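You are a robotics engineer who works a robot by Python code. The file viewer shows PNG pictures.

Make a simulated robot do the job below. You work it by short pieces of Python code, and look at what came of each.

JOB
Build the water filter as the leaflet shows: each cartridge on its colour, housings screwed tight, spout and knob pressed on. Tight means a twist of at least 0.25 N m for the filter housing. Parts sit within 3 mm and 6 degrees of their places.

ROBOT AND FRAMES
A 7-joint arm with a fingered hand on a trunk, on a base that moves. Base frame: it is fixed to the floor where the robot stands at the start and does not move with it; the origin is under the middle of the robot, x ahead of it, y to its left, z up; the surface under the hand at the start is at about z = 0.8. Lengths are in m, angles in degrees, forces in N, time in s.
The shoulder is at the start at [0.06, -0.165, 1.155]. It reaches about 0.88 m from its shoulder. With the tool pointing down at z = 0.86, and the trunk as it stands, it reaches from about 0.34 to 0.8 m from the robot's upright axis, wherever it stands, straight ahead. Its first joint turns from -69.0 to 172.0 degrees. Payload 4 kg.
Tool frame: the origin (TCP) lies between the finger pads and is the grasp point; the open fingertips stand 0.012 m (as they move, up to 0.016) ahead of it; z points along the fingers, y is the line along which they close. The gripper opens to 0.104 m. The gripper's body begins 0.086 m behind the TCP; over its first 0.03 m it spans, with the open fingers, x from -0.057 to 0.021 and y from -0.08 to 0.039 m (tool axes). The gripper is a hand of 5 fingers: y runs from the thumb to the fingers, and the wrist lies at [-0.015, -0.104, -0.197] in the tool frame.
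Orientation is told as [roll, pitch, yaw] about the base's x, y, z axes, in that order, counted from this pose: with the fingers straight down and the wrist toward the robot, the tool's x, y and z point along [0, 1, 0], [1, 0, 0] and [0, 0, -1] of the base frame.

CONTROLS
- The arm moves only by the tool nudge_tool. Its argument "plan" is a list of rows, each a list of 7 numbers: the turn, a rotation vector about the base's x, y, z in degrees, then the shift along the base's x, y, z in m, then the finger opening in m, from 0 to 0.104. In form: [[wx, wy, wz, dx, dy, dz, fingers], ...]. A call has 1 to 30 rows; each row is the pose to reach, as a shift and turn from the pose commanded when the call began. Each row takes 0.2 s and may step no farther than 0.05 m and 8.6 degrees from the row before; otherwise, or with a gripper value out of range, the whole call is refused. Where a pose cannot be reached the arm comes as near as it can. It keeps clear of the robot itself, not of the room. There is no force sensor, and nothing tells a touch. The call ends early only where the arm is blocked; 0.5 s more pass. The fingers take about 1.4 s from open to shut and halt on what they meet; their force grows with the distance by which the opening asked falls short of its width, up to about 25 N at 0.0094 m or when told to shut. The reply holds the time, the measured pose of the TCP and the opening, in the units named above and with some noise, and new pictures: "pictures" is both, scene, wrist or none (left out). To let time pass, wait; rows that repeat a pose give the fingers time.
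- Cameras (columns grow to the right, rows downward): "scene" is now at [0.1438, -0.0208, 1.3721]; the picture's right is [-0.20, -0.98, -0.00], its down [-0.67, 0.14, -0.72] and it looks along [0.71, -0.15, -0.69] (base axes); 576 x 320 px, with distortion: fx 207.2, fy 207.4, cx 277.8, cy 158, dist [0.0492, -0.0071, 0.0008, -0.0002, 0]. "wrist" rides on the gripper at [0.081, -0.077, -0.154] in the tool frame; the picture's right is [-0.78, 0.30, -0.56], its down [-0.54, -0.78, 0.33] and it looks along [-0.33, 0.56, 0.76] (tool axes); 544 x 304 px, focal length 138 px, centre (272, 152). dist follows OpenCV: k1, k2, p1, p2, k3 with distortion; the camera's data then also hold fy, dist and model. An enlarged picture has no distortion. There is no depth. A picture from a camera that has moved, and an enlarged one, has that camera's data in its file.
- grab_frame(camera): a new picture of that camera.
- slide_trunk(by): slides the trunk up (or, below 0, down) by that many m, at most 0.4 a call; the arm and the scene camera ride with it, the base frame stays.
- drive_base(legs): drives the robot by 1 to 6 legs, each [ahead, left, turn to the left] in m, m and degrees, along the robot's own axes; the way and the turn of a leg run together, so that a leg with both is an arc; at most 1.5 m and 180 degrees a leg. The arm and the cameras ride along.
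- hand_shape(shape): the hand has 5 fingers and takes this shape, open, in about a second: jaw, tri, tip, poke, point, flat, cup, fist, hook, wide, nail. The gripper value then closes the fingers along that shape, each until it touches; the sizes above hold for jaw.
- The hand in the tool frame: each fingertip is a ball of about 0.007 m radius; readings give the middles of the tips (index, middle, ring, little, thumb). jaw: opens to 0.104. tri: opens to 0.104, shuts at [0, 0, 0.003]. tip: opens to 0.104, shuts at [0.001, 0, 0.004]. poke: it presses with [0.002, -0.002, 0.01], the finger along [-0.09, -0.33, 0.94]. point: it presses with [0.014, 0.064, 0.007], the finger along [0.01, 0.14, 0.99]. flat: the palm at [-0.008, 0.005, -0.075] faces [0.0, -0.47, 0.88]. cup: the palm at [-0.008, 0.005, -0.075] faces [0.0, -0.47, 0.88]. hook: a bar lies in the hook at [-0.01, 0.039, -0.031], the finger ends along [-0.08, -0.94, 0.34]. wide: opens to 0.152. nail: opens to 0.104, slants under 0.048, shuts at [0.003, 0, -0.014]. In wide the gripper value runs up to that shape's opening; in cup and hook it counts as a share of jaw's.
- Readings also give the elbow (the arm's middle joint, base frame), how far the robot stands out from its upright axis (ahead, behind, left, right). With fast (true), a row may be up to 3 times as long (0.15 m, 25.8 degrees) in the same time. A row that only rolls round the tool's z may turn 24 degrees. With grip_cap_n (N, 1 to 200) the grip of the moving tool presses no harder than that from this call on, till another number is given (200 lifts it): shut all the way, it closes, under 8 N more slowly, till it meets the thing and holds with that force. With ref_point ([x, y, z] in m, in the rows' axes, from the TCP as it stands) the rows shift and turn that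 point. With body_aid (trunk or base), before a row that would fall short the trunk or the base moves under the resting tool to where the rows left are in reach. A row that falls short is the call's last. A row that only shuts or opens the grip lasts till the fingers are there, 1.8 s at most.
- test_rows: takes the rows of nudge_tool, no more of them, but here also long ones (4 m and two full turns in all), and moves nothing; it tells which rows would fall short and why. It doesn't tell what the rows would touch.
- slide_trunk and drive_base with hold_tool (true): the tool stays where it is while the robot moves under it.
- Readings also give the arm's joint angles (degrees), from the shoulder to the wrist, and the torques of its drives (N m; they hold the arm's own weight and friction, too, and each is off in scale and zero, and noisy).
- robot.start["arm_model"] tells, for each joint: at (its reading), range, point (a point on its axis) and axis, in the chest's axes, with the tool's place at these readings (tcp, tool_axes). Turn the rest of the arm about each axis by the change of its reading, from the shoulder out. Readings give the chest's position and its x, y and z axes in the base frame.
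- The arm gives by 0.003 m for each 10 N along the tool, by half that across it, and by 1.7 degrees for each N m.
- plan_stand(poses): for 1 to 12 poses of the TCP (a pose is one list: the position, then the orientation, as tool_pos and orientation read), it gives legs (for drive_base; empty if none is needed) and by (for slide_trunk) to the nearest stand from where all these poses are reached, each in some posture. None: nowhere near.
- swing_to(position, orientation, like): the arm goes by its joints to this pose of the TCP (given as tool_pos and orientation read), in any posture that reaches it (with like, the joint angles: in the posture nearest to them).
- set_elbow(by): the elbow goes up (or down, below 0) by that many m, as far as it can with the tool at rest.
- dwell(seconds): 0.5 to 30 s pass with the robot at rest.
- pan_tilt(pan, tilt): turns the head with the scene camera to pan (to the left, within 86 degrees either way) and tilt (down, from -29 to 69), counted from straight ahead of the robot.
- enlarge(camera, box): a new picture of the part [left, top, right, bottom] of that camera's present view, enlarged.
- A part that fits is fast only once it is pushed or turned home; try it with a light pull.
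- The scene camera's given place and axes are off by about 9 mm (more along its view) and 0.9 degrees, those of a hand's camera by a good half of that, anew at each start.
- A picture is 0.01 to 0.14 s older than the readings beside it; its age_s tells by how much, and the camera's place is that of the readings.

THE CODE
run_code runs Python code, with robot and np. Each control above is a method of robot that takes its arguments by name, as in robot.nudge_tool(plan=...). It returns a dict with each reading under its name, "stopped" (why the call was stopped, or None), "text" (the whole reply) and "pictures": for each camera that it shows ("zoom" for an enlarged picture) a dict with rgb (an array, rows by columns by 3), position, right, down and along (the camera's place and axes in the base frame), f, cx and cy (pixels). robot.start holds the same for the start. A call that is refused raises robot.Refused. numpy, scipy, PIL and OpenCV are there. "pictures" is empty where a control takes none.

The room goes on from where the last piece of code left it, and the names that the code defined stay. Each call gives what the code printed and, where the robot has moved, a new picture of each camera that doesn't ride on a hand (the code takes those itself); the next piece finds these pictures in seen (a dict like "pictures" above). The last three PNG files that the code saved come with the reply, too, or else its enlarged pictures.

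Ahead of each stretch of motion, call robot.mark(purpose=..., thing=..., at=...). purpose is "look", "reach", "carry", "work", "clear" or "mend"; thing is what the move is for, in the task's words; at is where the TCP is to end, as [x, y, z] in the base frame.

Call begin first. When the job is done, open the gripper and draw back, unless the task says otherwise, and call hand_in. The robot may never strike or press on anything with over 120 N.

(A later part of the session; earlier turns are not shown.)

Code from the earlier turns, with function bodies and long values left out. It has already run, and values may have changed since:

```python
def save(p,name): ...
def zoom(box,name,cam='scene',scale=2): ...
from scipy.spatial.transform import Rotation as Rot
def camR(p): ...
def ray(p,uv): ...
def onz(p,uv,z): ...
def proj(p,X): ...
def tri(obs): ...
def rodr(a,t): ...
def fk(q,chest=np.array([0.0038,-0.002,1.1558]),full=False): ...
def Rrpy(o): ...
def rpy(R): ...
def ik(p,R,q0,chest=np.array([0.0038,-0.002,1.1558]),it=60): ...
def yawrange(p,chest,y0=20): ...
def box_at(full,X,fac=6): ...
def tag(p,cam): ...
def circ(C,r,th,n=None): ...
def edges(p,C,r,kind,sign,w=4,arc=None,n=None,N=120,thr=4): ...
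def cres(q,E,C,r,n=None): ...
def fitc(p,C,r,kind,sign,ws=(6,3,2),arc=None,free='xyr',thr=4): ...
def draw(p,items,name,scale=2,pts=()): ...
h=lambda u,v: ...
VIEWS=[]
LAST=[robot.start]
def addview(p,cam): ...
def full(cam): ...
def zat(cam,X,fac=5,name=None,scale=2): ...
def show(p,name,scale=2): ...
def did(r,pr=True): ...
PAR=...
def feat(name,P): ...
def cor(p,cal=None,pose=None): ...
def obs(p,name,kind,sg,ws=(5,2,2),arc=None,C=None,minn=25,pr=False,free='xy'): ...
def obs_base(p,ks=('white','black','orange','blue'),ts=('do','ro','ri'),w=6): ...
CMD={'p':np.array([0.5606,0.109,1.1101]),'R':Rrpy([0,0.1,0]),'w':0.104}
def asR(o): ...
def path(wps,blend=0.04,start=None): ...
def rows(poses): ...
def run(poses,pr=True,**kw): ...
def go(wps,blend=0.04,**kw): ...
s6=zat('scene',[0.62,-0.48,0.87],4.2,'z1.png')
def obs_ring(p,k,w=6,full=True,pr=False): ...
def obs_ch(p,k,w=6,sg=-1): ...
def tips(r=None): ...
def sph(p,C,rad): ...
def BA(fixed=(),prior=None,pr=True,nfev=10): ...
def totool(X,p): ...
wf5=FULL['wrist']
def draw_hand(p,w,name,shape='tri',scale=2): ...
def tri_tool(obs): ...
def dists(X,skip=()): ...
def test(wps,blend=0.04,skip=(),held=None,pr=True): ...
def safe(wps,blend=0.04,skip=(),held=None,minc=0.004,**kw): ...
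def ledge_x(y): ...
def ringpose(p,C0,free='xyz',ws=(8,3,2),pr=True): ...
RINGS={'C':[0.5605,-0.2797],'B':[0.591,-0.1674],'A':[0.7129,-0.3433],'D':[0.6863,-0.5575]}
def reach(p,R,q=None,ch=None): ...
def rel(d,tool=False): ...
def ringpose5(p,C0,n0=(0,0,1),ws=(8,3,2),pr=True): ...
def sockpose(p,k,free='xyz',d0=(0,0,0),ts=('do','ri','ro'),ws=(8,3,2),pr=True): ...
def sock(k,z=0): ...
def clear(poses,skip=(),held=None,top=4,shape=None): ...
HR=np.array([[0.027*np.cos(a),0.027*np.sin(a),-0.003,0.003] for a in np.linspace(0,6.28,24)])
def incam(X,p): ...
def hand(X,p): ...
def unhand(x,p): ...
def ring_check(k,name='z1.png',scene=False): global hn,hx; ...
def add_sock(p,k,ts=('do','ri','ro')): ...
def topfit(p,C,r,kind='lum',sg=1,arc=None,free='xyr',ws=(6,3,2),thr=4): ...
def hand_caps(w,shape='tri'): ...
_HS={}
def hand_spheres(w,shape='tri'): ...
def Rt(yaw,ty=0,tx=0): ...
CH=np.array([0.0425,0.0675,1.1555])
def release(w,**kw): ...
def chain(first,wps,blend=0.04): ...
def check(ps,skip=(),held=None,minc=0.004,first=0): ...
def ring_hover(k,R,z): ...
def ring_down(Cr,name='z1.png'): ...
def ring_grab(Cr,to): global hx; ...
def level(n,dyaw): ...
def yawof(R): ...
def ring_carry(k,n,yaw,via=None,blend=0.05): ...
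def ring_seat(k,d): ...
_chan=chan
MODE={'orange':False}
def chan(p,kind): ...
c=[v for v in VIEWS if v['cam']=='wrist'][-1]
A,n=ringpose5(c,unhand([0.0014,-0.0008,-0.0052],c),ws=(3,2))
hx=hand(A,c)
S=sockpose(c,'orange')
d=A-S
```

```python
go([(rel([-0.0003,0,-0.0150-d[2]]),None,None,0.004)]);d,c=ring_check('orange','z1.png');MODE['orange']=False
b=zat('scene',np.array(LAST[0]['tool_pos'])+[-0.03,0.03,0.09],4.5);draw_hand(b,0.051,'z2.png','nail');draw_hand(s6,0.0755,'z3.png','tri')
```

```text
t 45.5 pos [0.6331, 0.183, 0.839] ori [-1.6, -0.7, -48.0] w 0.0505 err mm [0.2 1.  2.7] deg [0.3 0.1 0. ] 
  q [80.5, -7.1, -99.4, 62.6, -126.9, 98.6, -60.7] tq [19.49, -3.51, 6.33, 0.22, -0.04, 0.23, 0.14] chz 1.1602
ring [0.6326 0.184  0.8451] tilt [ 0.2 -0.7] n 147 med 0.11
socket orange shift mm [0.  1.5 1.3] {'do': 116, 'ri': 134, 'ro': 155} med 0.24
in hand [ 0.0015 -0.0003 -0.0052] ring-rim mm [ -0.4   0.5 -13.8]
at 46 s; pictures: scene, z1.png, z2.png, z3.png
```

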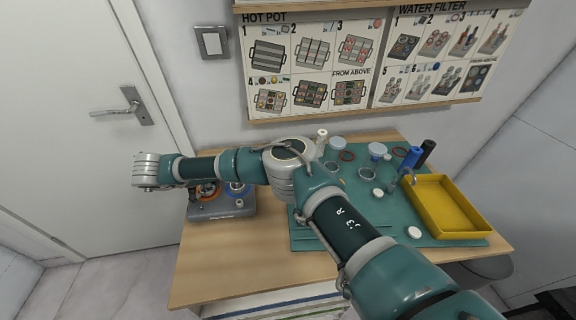

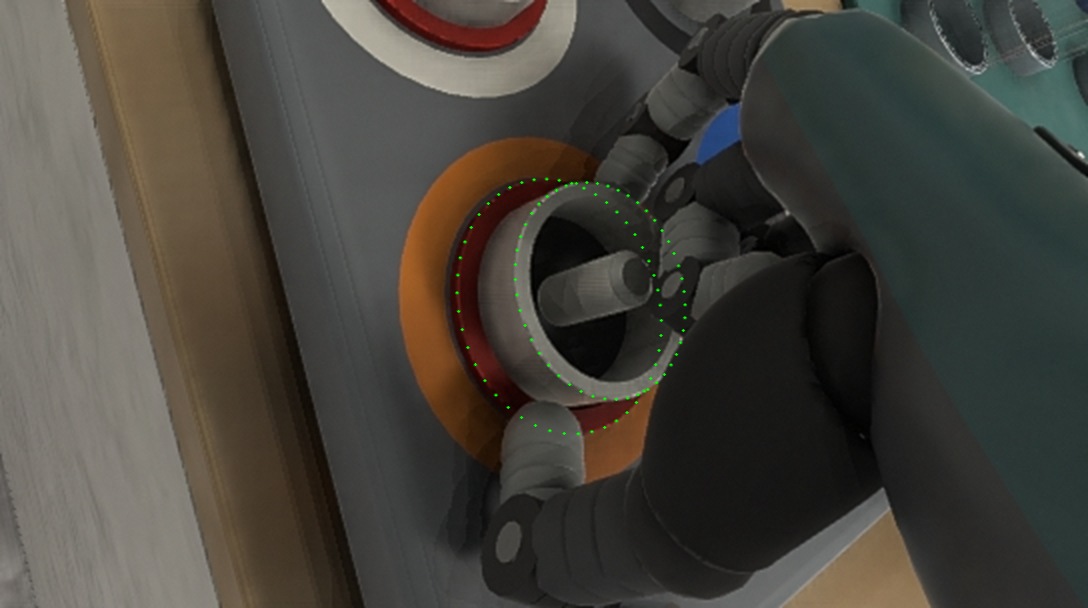

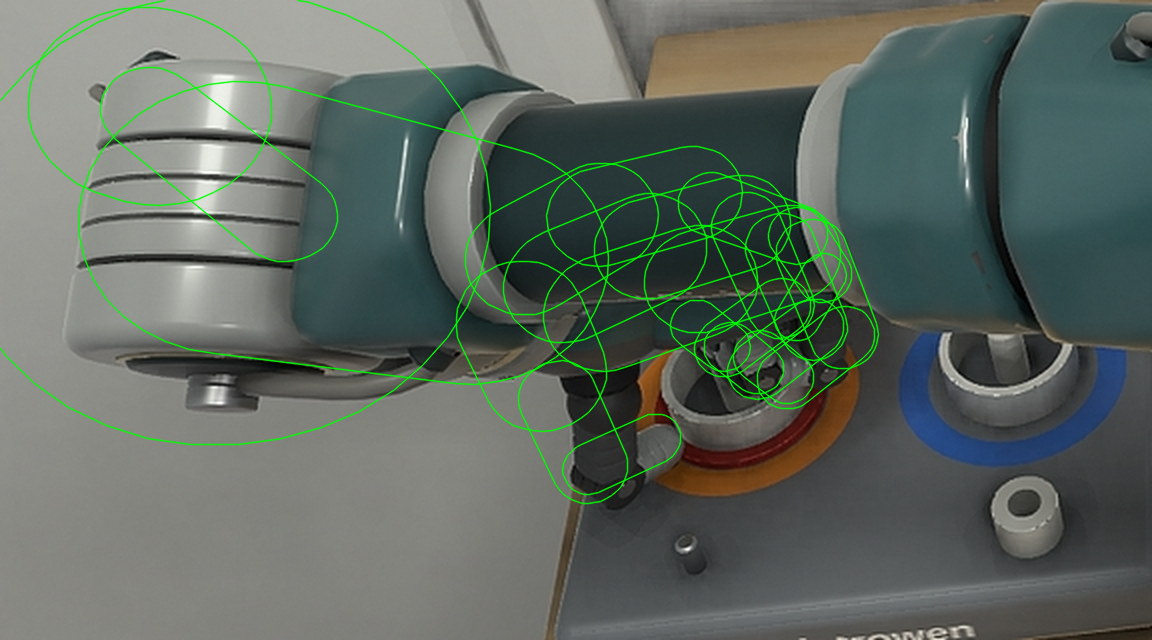

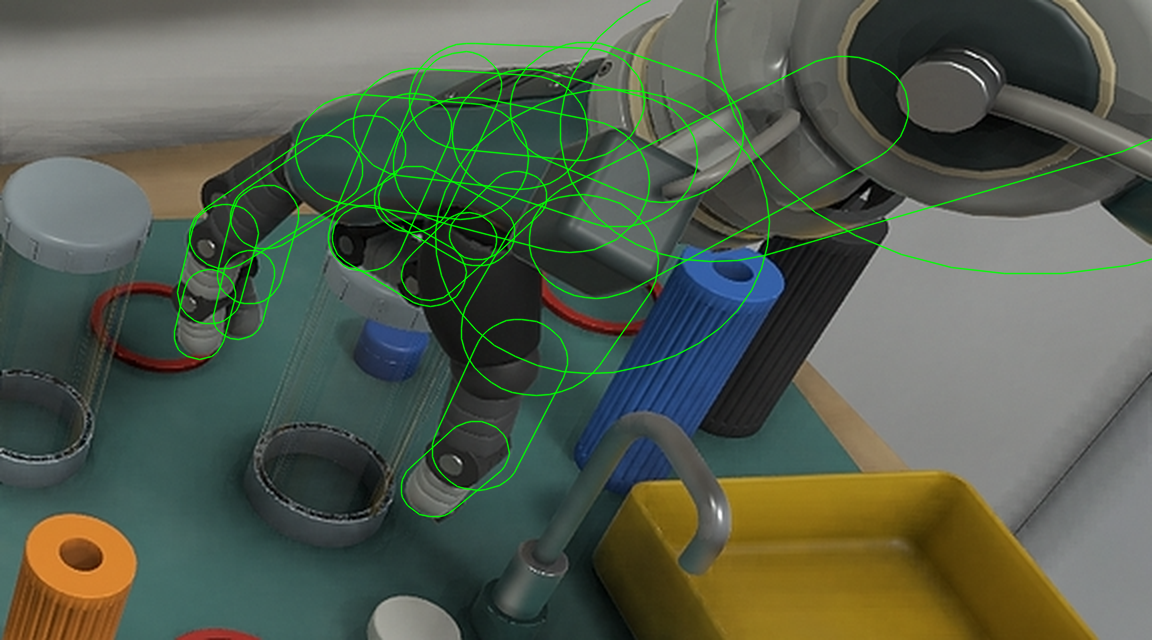

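```python
def raytool(p,uv):
    o,d=ray(cor(p),uv);R=Rrpy(p['tool'][1]);return (o-p['tool'][0])@R,d@R
W0=np.array([-0.015,-0.104,-0.197]);AXF=np.array([0,0.6055,0.7958])
def axdist(p,uv):
    o,d=raytool(p,uv);n=np.cross(AXF,d);n/=np.linalg.norm(n);s=np.linalg.lstsq(np.c_[AXF,-d],o-W0,rcond=None)[0][0];return round(float(abs((o-W0)@n)),4),round(float(s),3)
print('flange s6',[axdist(s6,h(*u)) for u in ((600,60),(640,22),(680,0),(700,248),(760,243),(850,224))])
print('flange b',[axdist(b,h(*u)) for u in ((480,378),(540,365),(580,370),(640,360))])
print('flange wrist',[axdist(wf5,h(*u)) for u in ((845,392),(900,385),(1000,410),(742,548),(755,600),(770,590))])
print('thumb MCP',tri_tool([(s6,h(494,367)),(wf5,h(562,422))]),'CMC',tri_tool([(s6,h(472,222)),(wf5,h(650,376))]),'mid',tri_tool([(s6,h(482,290)),(wf5,h(608,398))]))
print('little PIP',tri_tool([(b,h(828,378)),(s6,h(400,240))]))
pp=[v for v in VIEWS if v['cam']=='scene' and abs(v['tool'][1][2]+47.9)<0.3 and v['f']>1500][0]
for u in ((740,283),(625,294),(372,490)): 
    o,d=raytool(pp,h(*u));print(u,[(x,(o+d*(x-o[0])/d[0]).round(4)) for x in (-0.056,-0.052,-0.009)])
show(wf5,'z1.png')
```

```text
flange s6 [(0.0253, 0.094), (0.0299, 0.079), (0.0308, 0.068), (0.0279, 0.09), (0.031, 0.074), (0.0326, 0.053)]
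flange b [(0.0318, 0.081), (0.0259, 0.102), (0.0257, 0.118), (0.0201, 0.141)]
flange wrist [(0.0223, 0.092), (0.0281, 0.084), (0.0294, 0.072), (0.0251, 0.09), (0.0306, 0.082), (0.0267, 0.082)]
thumb MCP (array([ 0.0193, -0.0504, -0.0657]), [0.0012, 0.0012]) CMC (array([-0.0286, -0.007 , -0.0637]), [0.0002, 0.0002]) mid (array([ 0.0128, -0.0377, -0.0798]), [0.0004, 0.0004])
little PIP (array([-0.042 ,  0.0157, -0.0315]), [0.003, 0.003])
(740, 283) [(-0.056, array([-0.056 ,  0.0066, -0.0495])), (-0.052, array([-0.052 ,  0.0087, -0.0448])), (-0.009, array([-0.009 ,  0.031 ,  0.0064]))]
(625, 294) [(-0.056, array([-0.056 , -0.0142, -0.0673])), (-0.052, array([-0.052 , -0.0123, -0.0628])), (-0.009, array([-0.009 ,  0.0076, -0.0136]))]
(372, 490) [(-0.056, array([-0.056 , -0.0669, -0.0702])), (-0.052, array([-0.052 , -0.0656, -0.0656])), (-0.009, array([-0.009 , -0.0515, -0.0167]))]
at 46 s; pictures: z1.png
```

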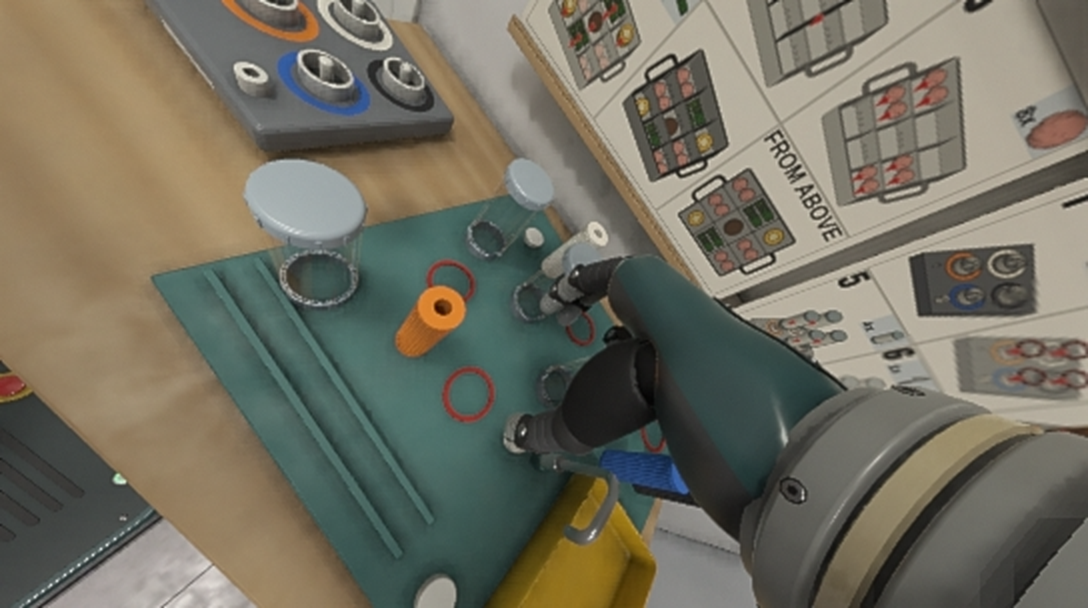

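```python
def onx(p,uv,x): o,d=raytool(p,h(*uv));return (o+d*(x-o[0])/d[0]).round(4)
print([onx(s6,u,0.002) for u in ((494,367),(482,290),(472,222))],[onx(b,u,0.002) for u in ((603,405),(600,372))],[onx(wf5,u,0.002) for u in ((562,422),(608,398),(650,376))])
_hc4=hand_caps
def hand_caps(w,shape='tri'):
    C=_hc4(w,shape);n=len(C)-13
    tip,ip,r=C[n];yt=tip[1]
    if shape=='nail': ip=tip+[0,-0.008-0.012*np.interp(w,[0.05,0.1],[1,0]),-0.023+0.017*np.interp(w,[0.05,0.1],[1,0])];mcp=np.array([0.001,-0.041+(yt+0.033)*0.3,-0.052])
    else: mcp=np.array([0.001,-0.041+(yt+0.042)*0.55,-0.050])
    C[n:n+3]=[(tip,ip,0.0085),(ip,mcp,0.0115),(0.7*mcp+0.3*np.array([0,-0.024,-0.094]),np.array([0,-0.025,-0.09]),0.0165)]
    C[-4]=(W0+AXF*0.072,W0,0.032)
    C.insert(-4,(W0+AXF*0.1,W0+AXF*0.08,0.0265))
    return C
_HS.clear();draw_hand(b,0.051,'z2.png','nail');draw_hand(s6,0.0755,'z3.png','tri')
for tx in (0,2,4):
    out=[]
    for ty in (0,-3,3):
        for yaw in range(-46,-20,2):
            R=Rt(yaw,ty,tx);p=np.r_[RINGS['A'],0.814]-R@[0.0008,-0.0005,-0.005]
            c=clear([(p+[0,0,dz],R,0.056) for dz in (0,0.02,0.04,0.06,0.08,0.1,0.14)],skip=('mat',),top=3)
            out.append((c[0][1][0],yaw,ty,c))
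    out.sort(reverse=True);print(tx,out[:2])
for ty in (0,-4,-8,-12):
    out=[]
    for yaw in range(-70,-10,4):
        R=Rt(yaw,ty,0);p=np.r_[RINGS['D'],0.814]-R@[0.0008,-0.0005,-0.005]
        c=clear([(p+[0,0,dz],R,0.056) for dz in (0,0.02,0.04,0.06,0.08,0.1,0.14)],skip=('mat',),top=2)
        out.append((c[0][1][0],yaw,c,[reach(p,R,ch=CH+dd) is not None for dd in ([0,0,0],[0,0,-0.1],[0,-0.05,0],[0,-0.1,0])]))
    out.sort(reverse=True);print('D',ty,*out[:3],sep='\n   ')
```

```text
[array([ 0.002 , -0.0443, -0.0511]), array([ 0.002 , -0.0322, -0.0709]), array([ 0.002 , -0.0219, -0.0881])] [array([ 0.002 , -0.042 , -0.0418]), array([ 0.002 , -0.0381, -0.055 ])] [array([ 0.002 , -0.0423, -0.0406]), array([ 0.002 , -0.0326, -0.0683]), array([ 0.002 , -0.0255, -0.0885])]
0 [(0.0039, -40, 3, [('H3', (0.0039, 0)), ('H2', (0.0044, 0)), ('ledge', (0.0045, 6))]), (0.0021, -42, 3, [('H2', (0.0021, 0)), ('ledge', (0.0056, 6)), ('H3', (0.0058, 0))])]
2 [(0.0046, -42, 3, [('ledge', (0.0046, 6)), ('H2', (0.0055, 0)), ('H3', (0.0067, 0))]), (0.0036, -40, 3, [('ledge', (0.0036, 6)), ('H3', (0.005, 0)), ('H2', (0.0076, 0))])]
4 [(0.0054, -46, 3, [('H2', (0.0054, 0)), ('ledge', (0.0058, 6)), ('H3', (0.0111, 0))]), (0.0047, -44, 3, [('ledge', (0.0047, 6)), ('H2', (0.0072, 0)), ('H3', (0.0095, 0))])]
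D
   0
   (-0.0009, -66, [('black', (-0.0009, 0)), ('capB', (-0.0001, 0))], [False, True, True, True])
   (-0.0018, -62, [('black', (-0.0018, 0)), ('capB', (0.0015, 0))], [False, True, True, True])
   (-0.0036, -58, [('black', (-0.0036, 0)), ('capB', (0.0037, 0))], [False, True, True, True])
D
   -4
   (0.0031, -58, [('capB', (0.0031, 0)), ('black', (0.0038, 0))], [False, True, True, True])
   (0.0021, -54, [('black', (0.0021, 0)), ('capB', (0.0056, 0))], [False, True, True, True])
   (0.0002, -50, [('black', (0.0002, 0)), ('capB', (0.0085, 0))], [False, True, True, True])
D
   -8
   (0.0077, -50, [('capB', (0.0077, 0)), ('black', (0.008, 0))], [False, True, True, True])
   (0.0057, -46, [('black', (0.0057, 0)), ('capB', (0.0108, 0))], [False, True, True, True])
   (0.0049, -54, [('capB', (0.0049, 0)), ('ledge', (0.0088, 1))], [False, True, True, True])
D
   -12
   (0.0102, -42, [('ledge', (0.0102, 6)), ('black', (0.011, 0))], [False, True, True, True])
   (0.01, -46, [('capB', (0.01, 0)), ('ledge', (0.0117, 6))], [False, True, True, True])
   (0.0088, -38, [('black', (0.0088, 0)), ('ledge', (0.009, 6))], [False, True, True, True])
at 46 s; pictures: z2.png, z3.png
```

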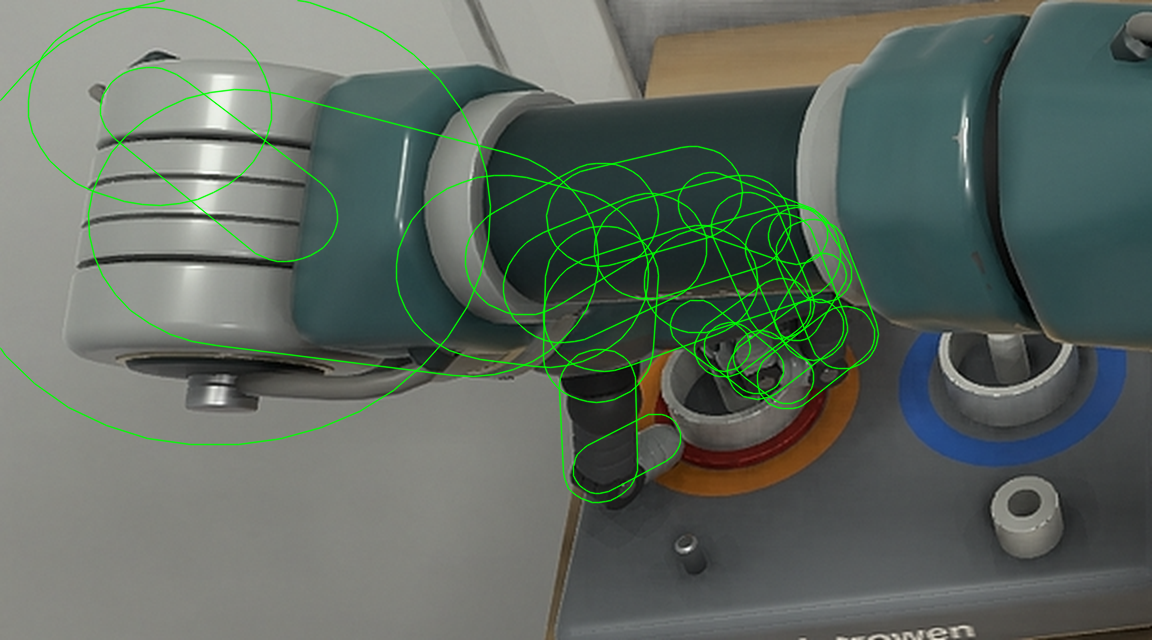

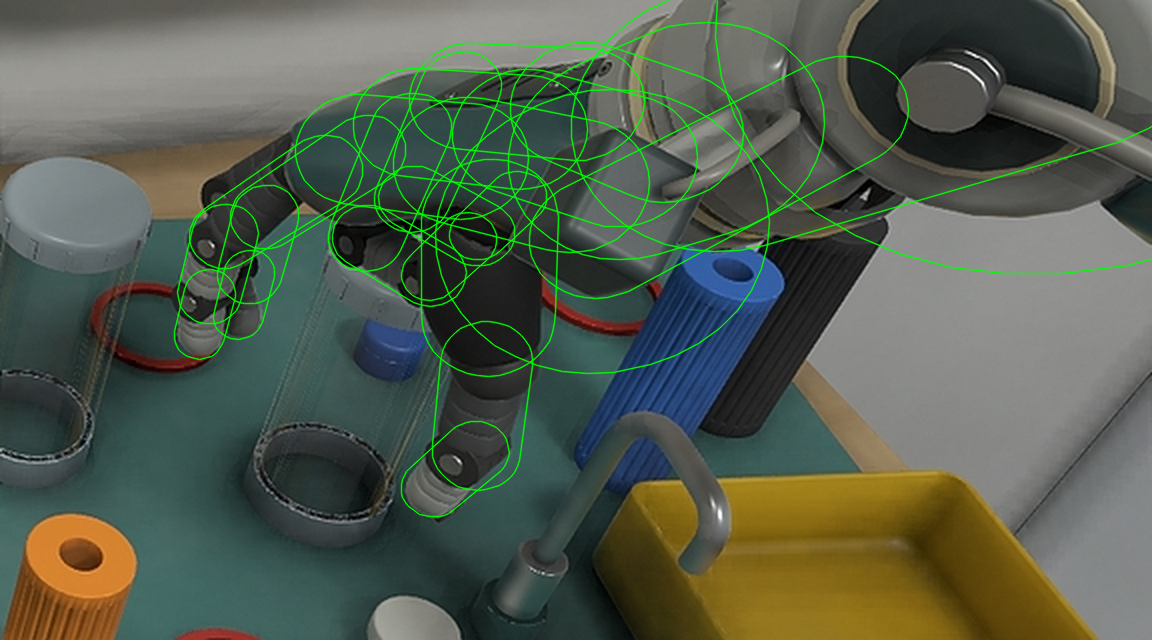

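```python
def corridor(p,R,w,dzs,skip=('mat',),held=None,pen=0.12,rng=0.04,cap=0.02):
    out=[];last=np.zeros(2)
    for dz in dzs:
        best=None
        for dx in np.arange(-rng,rng+1e-9,0.004):
            for dy in np.arange(-rng,rng+1e-9,0.004):
                d=last+[dx,dy]
                if np.hypot(dx,dy)>0.8*(dz-(out[-1][0] if out else 0)): continue
                c=clear([(p+[*d,dz],R,w)],skip,held,top=1)[0];s=min(c[1][0],cap)-pen*np.hypot(dx,dy)
                if best is None or s>best[0]: best=(s,d,c)
        last=best[1];out.append((dz,last.round(3),best[2]))
    return out
RA=Rt(-41,3,1.3);pa=np.r_[RINGS['A'],0.814]-RA@[0.0008,-0.0005,-0.004]
print(clear([(pa,RA,0.056)],('mat',)))
for o in corridor(pa,RA,0.056,(0.02,0.04,0.06,0.09,0.12,0.15,0.18),held=HR): print(o)
```

```text
[('H3', (0.0055, 0)), ('H2', (0.0058, 0)), ('knob', (0.0293, 0)), ('white', (0.0392, 0))]
(0.02, array([ 0.012, -0.008]), ('H3', (0.0171, 0)))
(0.04, array([ 0.012, -0.008]), ('ledge', (0.0188, 0)))
(0.06, array([-0.   , -0.008]), ('H2', (0.0224, 0)))
(0.09, array([-0.012, -0.008]), ('H2', (0.0209, 0)))
(0.12, array([-0.016, -0.008]), ('ledge', (0.02, 0)))
(0.15, array([-0.016, -0.008]), ('ledge', (0.0204, 0)))
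(0.18, array([-0.016, -0.008]), ('ledge', (0.0215, 0)))
at 46 s; pictures: none, as the robot has not moved
```

```python
def leave_ring(k,wps,blend,at,thing='sealing ring',minc=0.004):
    p0=CMD['p'].copy()
    ps=chain(release(0.057),[(p0+[0,0,0.008],None,0.061,0.006),(p0+[0,-0.01,0.145],None)]+wps,[0.003,0.06]+blend)
    check(ps,skip=('base','boss_'+k,'pin_'+k),minc=minc)
    robot.mark(purpose='clear',thing='sealing ring',at=list(map(float,p0+[0,0,0.1])))
    n=6;run(ps[:n],pr=False)
    c=zat('wrist',sock(k,0.85),4);S=sockpose(c,k);MODE['orange']=k=='orange';A=ringpose(c,S-[0,0,0.014],ws=(3,2));MODE['orange']=False;print('seated',(A-S)*1e3);add_sock(c,k);draw(c,[(A,0.0293)],'z1.png')
    robot.mark(purpose='reach',thing=thing,at=list(map(float,at)))
    return run(ps[n:])
r=leave_ring('orange',[(pa+[-0.02,-0.008,0.178],RA),(pa+[-0.012,-0.008,0.09],None,0.056,0.035),(pa+[0.003,-0.005,0.045],None,None,0.025),(pa+[0.003,-0.002,0.02],None,None,0.015)],[0.03,0.02,0.01],pa)
print(r['fingertips']);Cr=np.r_[RINGS['A'],0.814];c=zat('wrist',Cr,2.2);A=ringpose(c,Cr);print(hand(A,c));draw(c,[(A,0.0293)],'z2.png');b=zat('scene',[0.65,-0.31,0.92],5,'z3.png')
```

```text
24 rows: every row is in reach | [('H3', (0.0112, 23)), ('H2', (0.0147, 23)), ('ledge', (0.0184, 18)), ('mat', (0.0194, 23))]
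socket orange shift mm [-0.5  1.5 -0.1] {'do': 200, 'ri': 200, 'ro': 198} med 0.14
ring [0.6322 0.1838 0.8441] n 132 med 0.16
seated [ -0.342   0.351 -13.345]
t 52.5 pos [0.7165, -0.3473, 0.8301] ori [3.2, 1.5, -40.8] w 0.0558 err mm [ 0.2 -2.   0.1] deg [0.3 0.  0.2] 
  q [82.6, 52.6, -101.5, 66.8, -121.8, 53.2, -107.3] tq [20.14, 0.2, 8.17, -0.55, -0.42, -0.28, 0.27] chz 1.1598
[[0.0, 0.0354, -0.0078], [-0.0091, -0.0037, -0.0469], [-0.0255, -0.007, -0.0547], [-0.0361, -0.0088, -0.0626], [-0.0001, -0.0361, -0.0092]]
ring [ 0.7153 -0.3413  0.8137] n 200 med 0.15
[ 0.0026 -0.0032  0.018 ]
at 53 s; pictures: scene, z1.png, z2.png, z3.png
```

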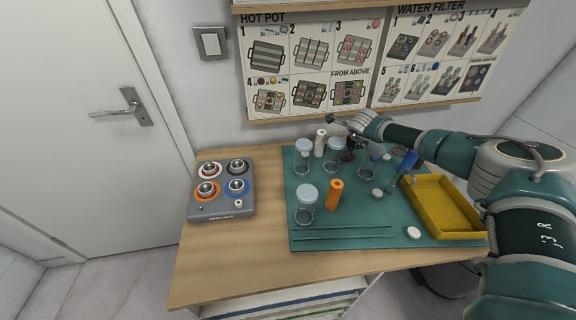

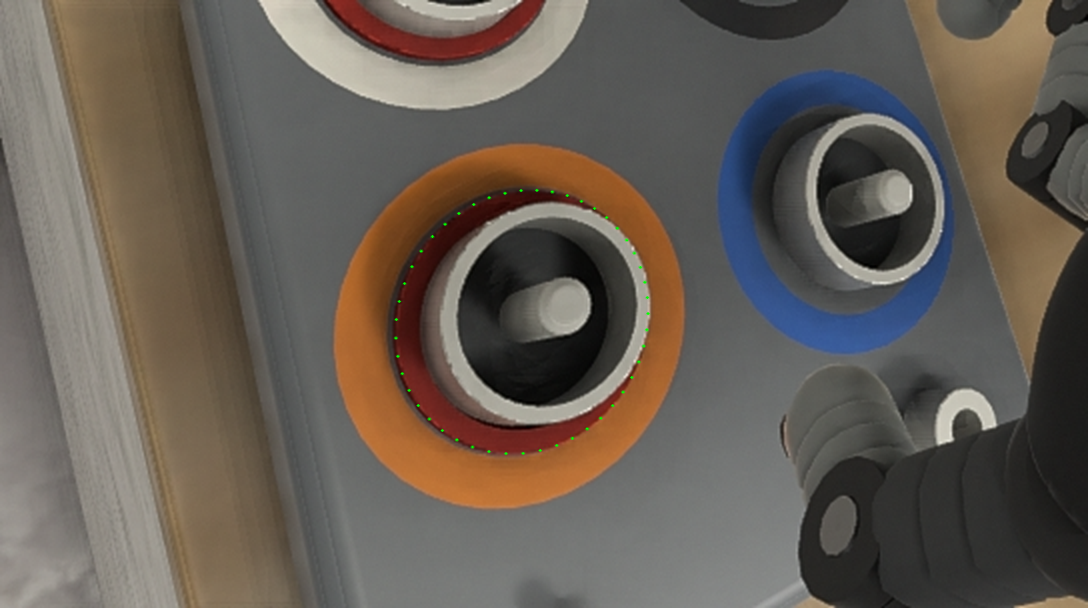

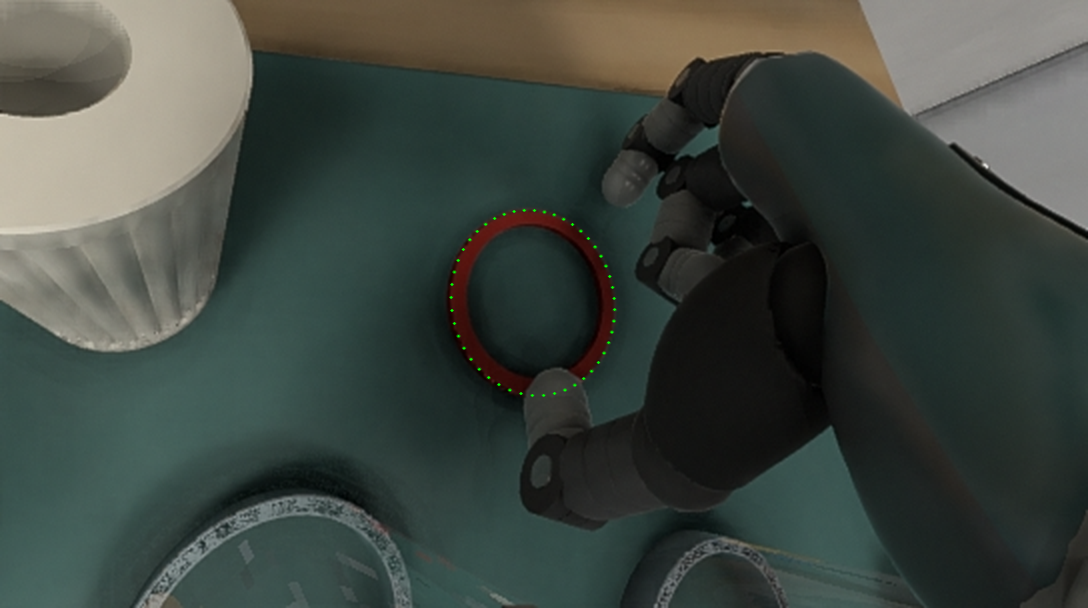

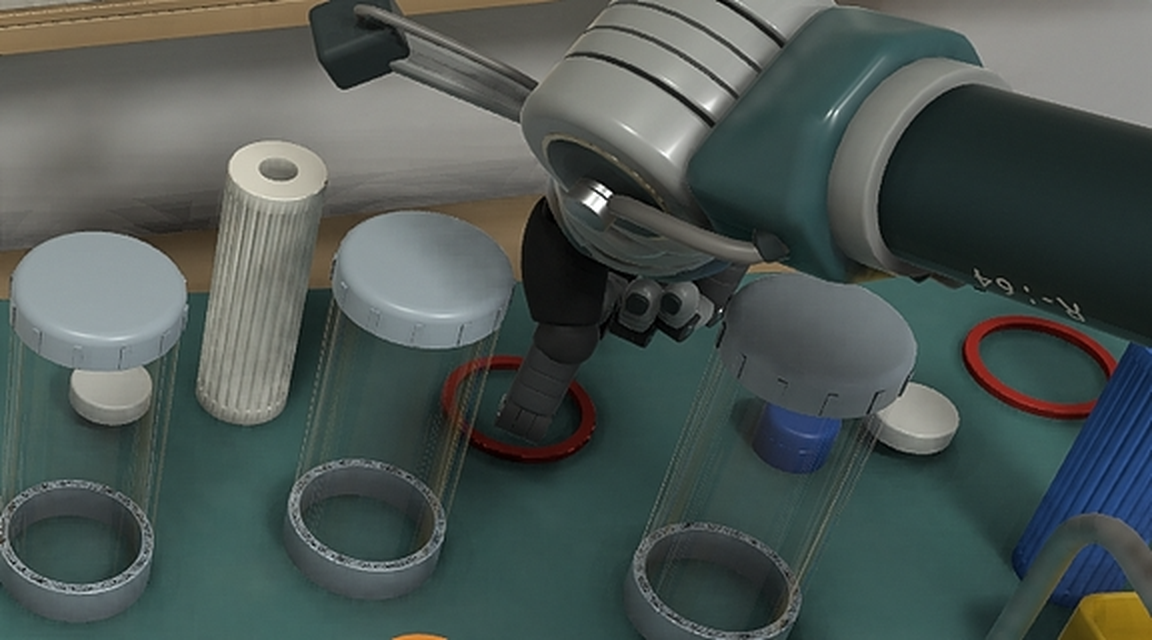

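```python
print(LAST[0]['elbow']);TGT=np.array([0.0010,-0.0006,-0.0050])
x=ring_down(Cr);b=zat('scene',[0.65,-0.31,0.92],5,'z3.png')
```

```text
[0.3215, -0.3532, 1.1313]
t 53.8 pos [0.7155, -0.3423, 0.8087] ori [3.3, 1.3, -40.9] w 0.0553 err mm [-0.3 -1.3  1.6] deg [ 0.2 -0.2  0.1] 
  q [80.5, 51.3, -101.8, 65.6, -123.3, 51.3, -105.3] tq [17.47, -0.28, 7.05, 0.8, -0.1, -0.08, 0.2] chz 1.1598
[[0.0013, 0.0342, -0.0091], [-0.0091, -0.0037, -0.0469], [-0.0255, -0.007, -0.0547], [-0.0361, -0.0088, -0.0626], [-0.0001, -0.0361, -0.0092]]
ring [ 0.7143 -0.3404  0.813 ] n 146 med 0.16
[-0.0005 -0.0006 -0.0028]
at 54 s; pictures: scene, z1.png, z3.png
```

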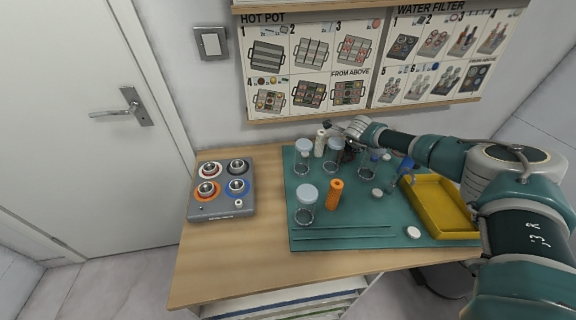

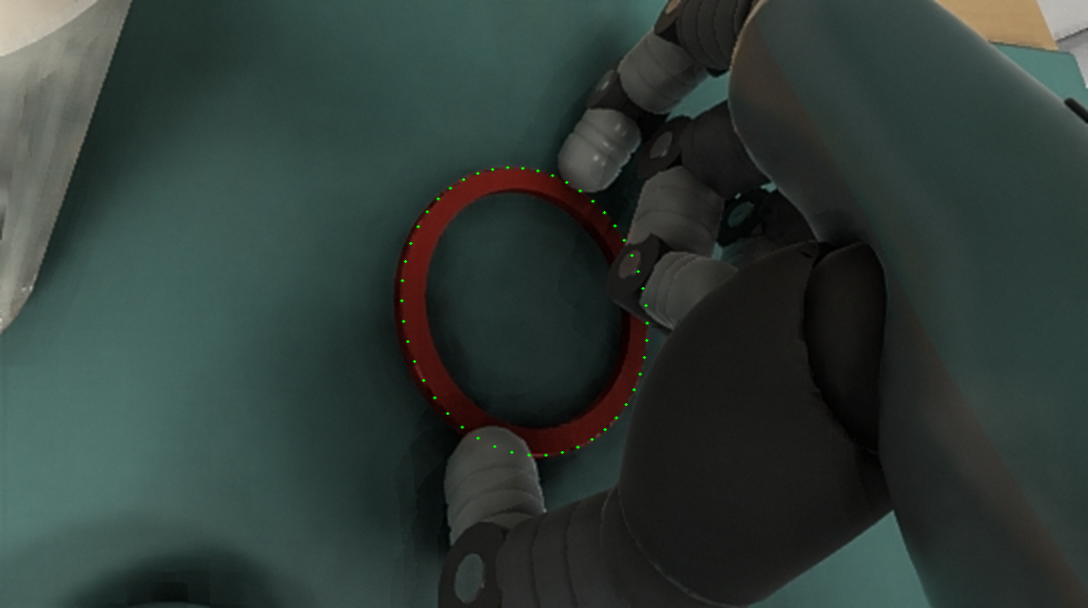

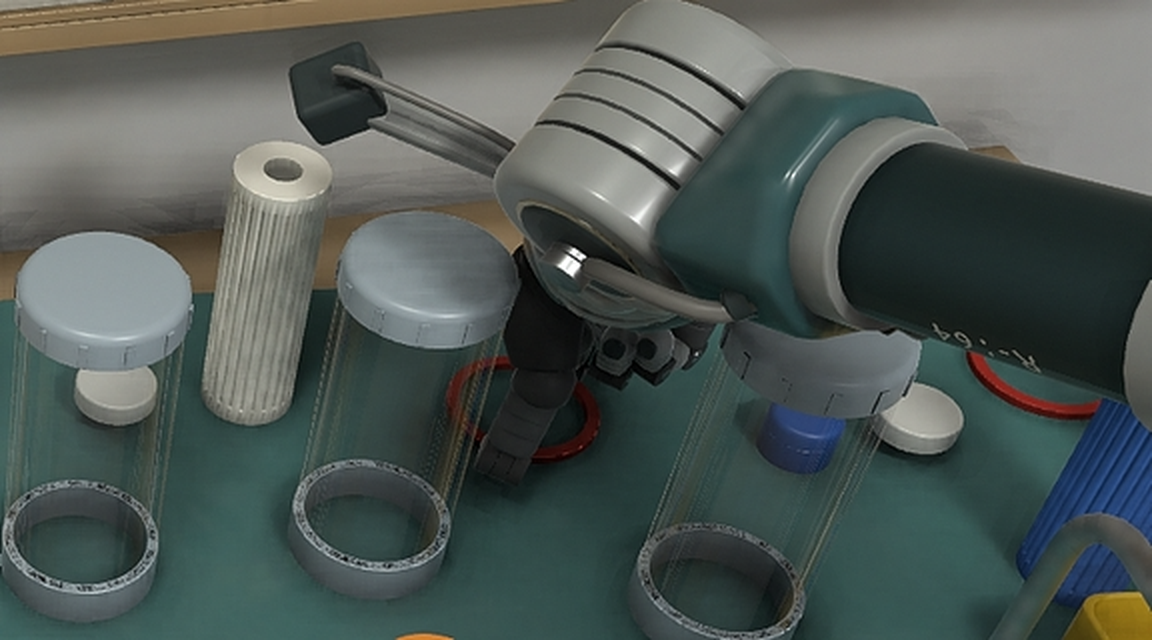

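```python
def ring_grab(Cr,to,dz=0,lift=(0,0,0.024)):
    global hx
    p=rel([0,0,-dz]);r=run(([(p,CMD['R'],CMD['w'])] if dz else [])+[(p,CMD['R'],0.0)],grip_cap_n=5);print(r['fingertips'])
    c=zat('wrist',Cr,3.2);A=ringpose(c,Cr);hx=hand(A,c);print(hx);draw(c,[(A,0.0293)],'z1.png')
    robot.mark(purpose='carry',thing='sealing ring',at=list(map(float,sock(to,0.838))))
    r=go([(rel([0,0,0.008]),None,None,0.008),(rel(lift),None,None,0.008)],0.004);print(r['fingertips'])
    C0=np.array(r['tool_pos'])+[0,0,0.005];c=zat('wrist',C0,3.2);A,n=ringpose5(c,unhand(hx,c));hx=hand(A,c);print(hx);draw(c,[(A,0.0293,n)],'z2.png');return n
n=ring_grab(Cr,'black',0.0015,(0.002,-0.003,0.026))
```

```text
t 54.7 pos [0.7166, -0.3416, 0.8097] ori [3.2, 1.1, -41.0] w 0.0534 err mm [ 0.8 -0.6  4.1] deg [ 0.  -0.3 -0. ] 
  q [80.3, 51.1, -101.8, 65.2, -123.5, 51.0, -105.3] tq [16.16, -0.75, 5.83, -0.2, 0.06, 0.17, 0.06] chz 1.1597
[[0.0005, 0.0333, -0.0096], [-0.0092, -0.0036, -0.0471], [-0.0252, -0.0062, -0.0574], [-0.0365, -0.0081, -0.063], [-0.0003, -0.0339, -0.0117]]
ring [ 0.7162 -0.3413  0.8126] n 130 med 0.15
[-0.0002 -0.0008 -0.0039]
t 56.0 pos [0.7173, -0.3444, 0.8324] ori [3.3, 1.5, -41.0] w 0.0534 err mm [-0.5 -0.4  0.8] deg [ 0.4 -0.  -0. ] 
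  q [82.6, 52.2, -101.0, 66.5, -121.9, 53.5, -107.5] tq [19.58, -1.07, 7.3, -0.82, -0.4, -0.26, 0.22] chz 1.1614
[[0.0004, 0.0323, -0.01], [-0.0093, -0.0027, -0.0573], [-0.0249, -0.0064, -0.0634], [-0.0374, -0.0069, -0.0689], [0.0, -0.0324, -0.0113]]
ring [ 0.7165 -0.3445  0.8363] tilt [ 1.7 -3.1] n 298 med 0.15
[-0.     -0.0001 -0.0034]
at 56 s; pictures: scene, z1.png, z2.png
```

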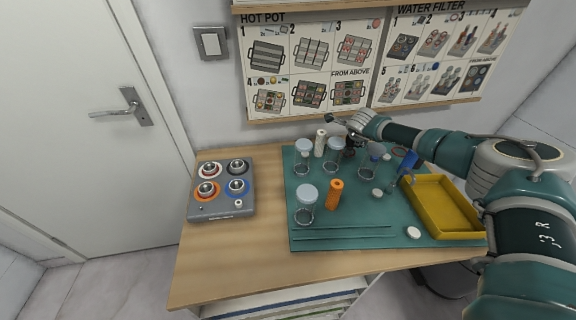

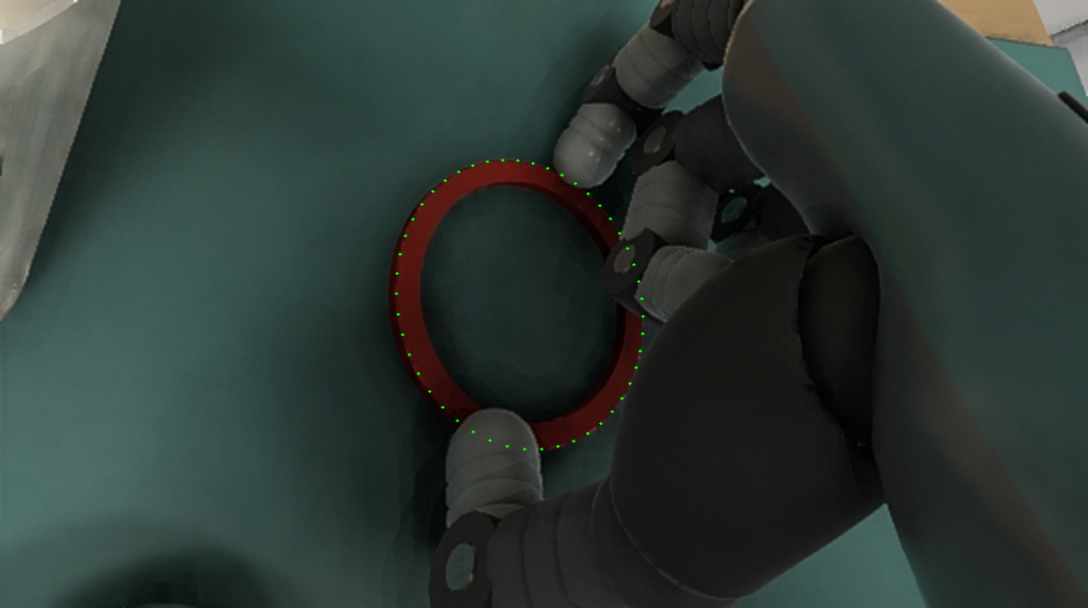

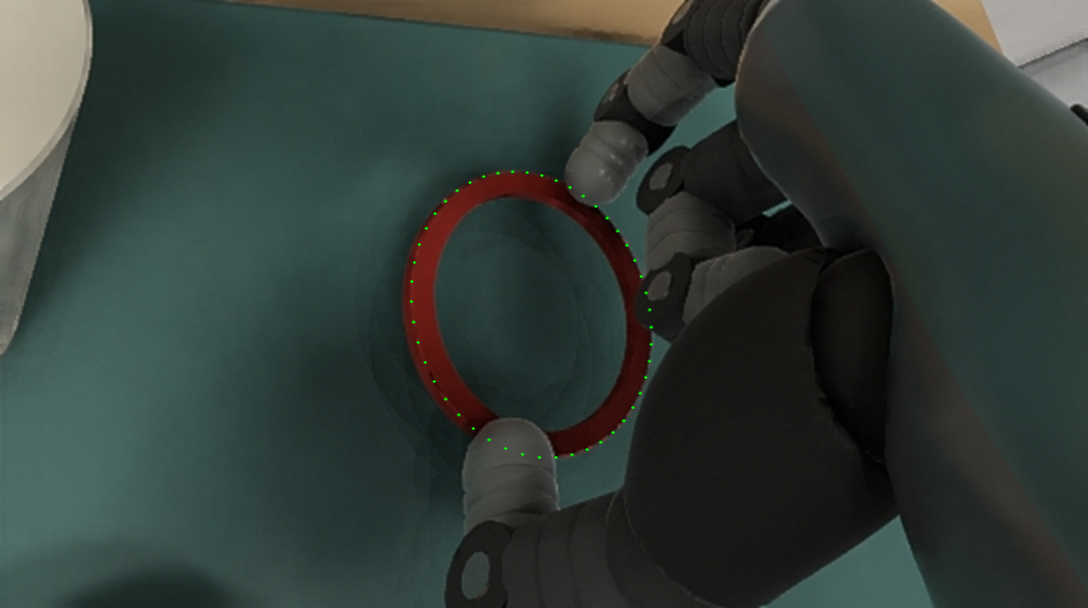

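```python
d,c=ring_carry('black',n,-41,via=[(pa+[-0.002,-0.007,0.06],None,None,0.025),(pa+[-0.02,-0.008,0.172],None,None,0.035)],blend=[0.02,0.03,0.05])
```

```text
19 rows: every row is in reach | [('H3', (0.012, 0)), ('ledge', (0.016, 3)), ('H2', (0.0184, 0)), ('base', (0.021, 18))]
t 60.2 pos [0.7168, 0.0778, 0.8614] ori [2.0, -1.9, -41.2] w 0.0534 err mm [-0.3 -0.2 -0.8] deg [ 0.2 -0.1 -0.2] 
  q [87.3, 7.6, -104.0, 66.7, -125.7, 83.7, -71.8] tq [23.57, -2.14, 7.72, -0.97, -0.67, 0.1, 0.23] chz 1.1559
ring [0.7177 0.0778 0.8664] tilt [-0.1 -0.3] n 267 med 0.17
socket black shift mm [ 1.7  1.5 -0.2] {'do': 165, 'ri': 31, 'ro': 136} med 0.17
in hand [ 0.0001  0.0001 -0.0033] ring-rim mm [-0.8 -1.8  9.1]
socket black shift mm [0.  0.1 0. ] {'do': 118, 'ri': 69, 'ro': 77} med 0.21
ring [0.7156 0.0761 0.8666] n 107 med 0.27
scene ring-rim [-1.2 -2.   9.1]
at 60 s; pictures: scene, z1.png, z2.png
```

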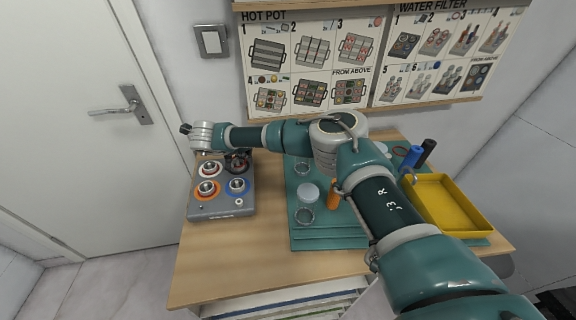

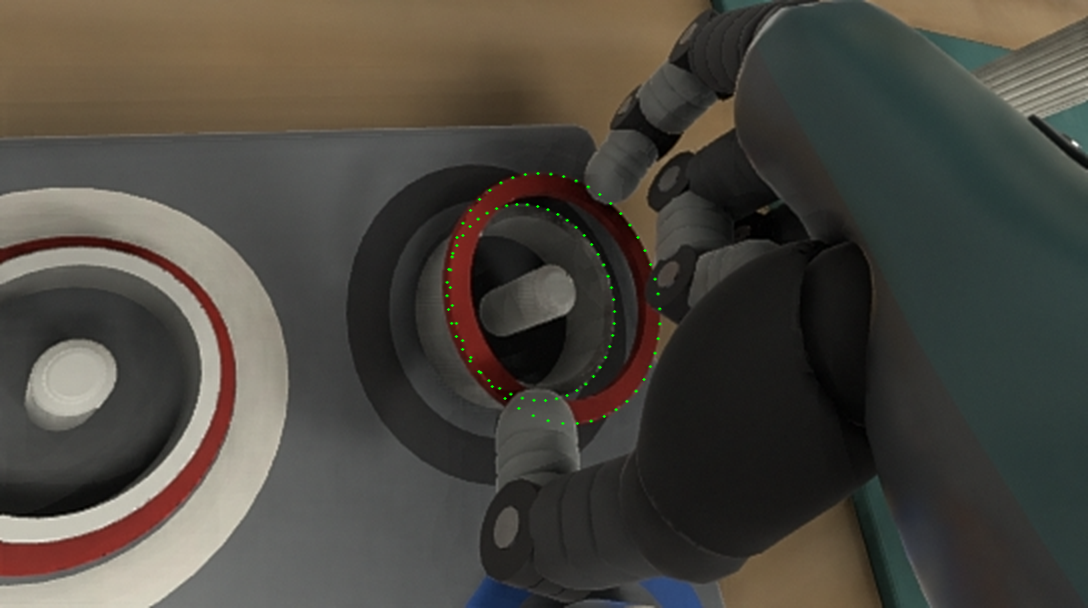

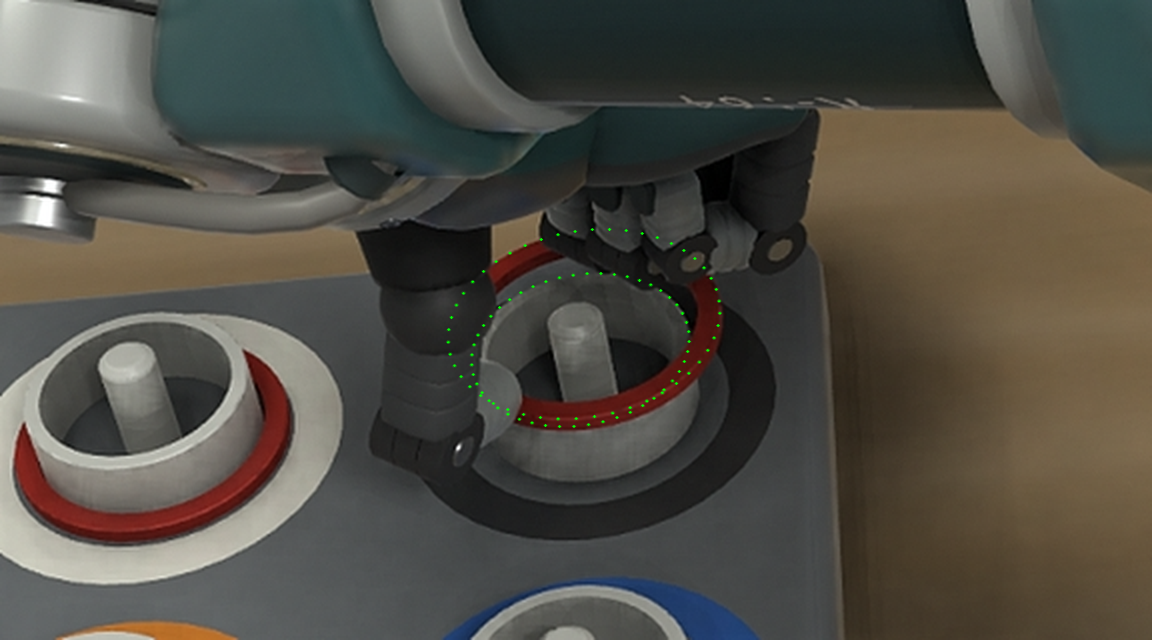

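```python
d=ring_seat('black',d*[1.1,0.9,1])
```

```text
t 60.9 pos [0.7179, 0.0815, 0.8591] ori [1.9, -1.9, -41.1] w 0.0534 err mm [-0.1  1.9  1.1] deg [ 0.2 -0.  -0.1] 
  q [86.9, 7.0, -104.1, 65.9, -125.9, 83.3, -71.9] tq [22.93, -2.31, 7.21, -0.89, -0.65, 0.18, 0.26] chz 1.1559
ring [0.718  0.0809 0.8636] tilt [-0.6 -0.3] n 211 med 0.18
socket black shift mm [ 1.   1.3 -0. ] {'do': 133, 'ri': 76, 'ro': 119} med 0.2
in hand [ 0.0005 -0.0005 -0.004 ] ring-rim mm [0.1 1.5 6. ]
t 62.0 pos [0.7178, 0.079, 0.8553] ori [1.9, -1.9, -41.1] w 0.0534 err mm [-0.1  0.9 -1.4] deg [ 0.2 -0.  -0.1] 
  q [86.7, 7.3, -104.3, 66.2, -126.0, 83.1, -71.7] tq [23.02, -1.42, 7.17, -0.15, -0.7, 0.19, 0.23] chz 1.1559
ring [0.7172 0.0798 0.8618] tilt [-5.3 -6.7] n 223 med 0.21
socket black shift mm [1.3 1.7 0.2] {'do': 146, 'ri': 146, 'ro': 132} med 0.21
in hand [ 0.0009 -0.0008 -0.0048] ring-rim mm [-1.   0.1  4.1]
t 62.9 pos [0.7177, 0.0792, 0.8551] ori [1.9, -1.9, -41.1] w 0.0534 err mm [-1.2  1.1 -1.6] deg [ 0.2 -0.  -0.1] 
  q [86.7, 7.3, -104.3, 66.0, -126.0, 83.0, -71.8] tq [23.66, -1.31, 7.71, -1.37, -0.98, 0.21, 0.3] chz 1.1559
ring [0.717  0.0793 0.8611] tilt [-5.3 -6.2] n 222 med 0.2
socket black shift mm [ 0.6  1.4 -0.6] {'do': 145, 'ri': 146, 'ro': 128} med 0.18
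in hand [ 0.0008 -0.0013 -0.0045] ring-rim mm [-0.5 -0.1  4.2]
t 63.9 pos [0.719, 0.0791, 0.8503] ori [1.9, -1.9, -41.1] w 0.0532 err mm [-0.4  0.9  0.7] deg [ 0.2 -0.  -0.1] 
  q [86.0, 6.9, -104.6, 65.0, -126.3, 82.3, -71.9] tq [23.08, -0.93, 7.13, -1.97, -1.11, 0.29, 0.32] chz 1.1582
ring [0.7179 0.0806 0.8551] tilt [-1.9 -2.5] n 171 med 0.22
socket black shift mm [0.5 2.2 0.6] {'do': 142, 'ri': 165, 'ro': 198} med 0.18
in hand [ 0.001  -0.0013 -0.0045] ring-rim mm [ 0.6  0.3 -3. ]
t 65.0 pos [0.7203, 0.0784, 0.8398] ori [2.1, -1.9, -41.1] w 0.0532 err mm [1.2 0.3 2.5] deg [ 0.3 -0.1 -0.1] 
  q [85.2, 6.6, -105.1, 64.3, -126.9, 81.4, -71.6] tq [20.94, -0.03, 5.64, -1.68, -0.7, 0.31, 0.25] chz 1.1552
ring [0.7175 0.0803 0.8435] tilt [-0.   0.6] n 129 med 0.11
socket black shift mm [ 0.1  2.4 -0.9] {'do': 97, 'ri': 148, 'ro': 169} med 0.22
in hand [ 0.0009 -0.0014 -0.0039] ring-rim mm [  0.6  -0.1 -13.2]
at 65 s; pictures: scene, z1.png, z2.png, z3.png
```

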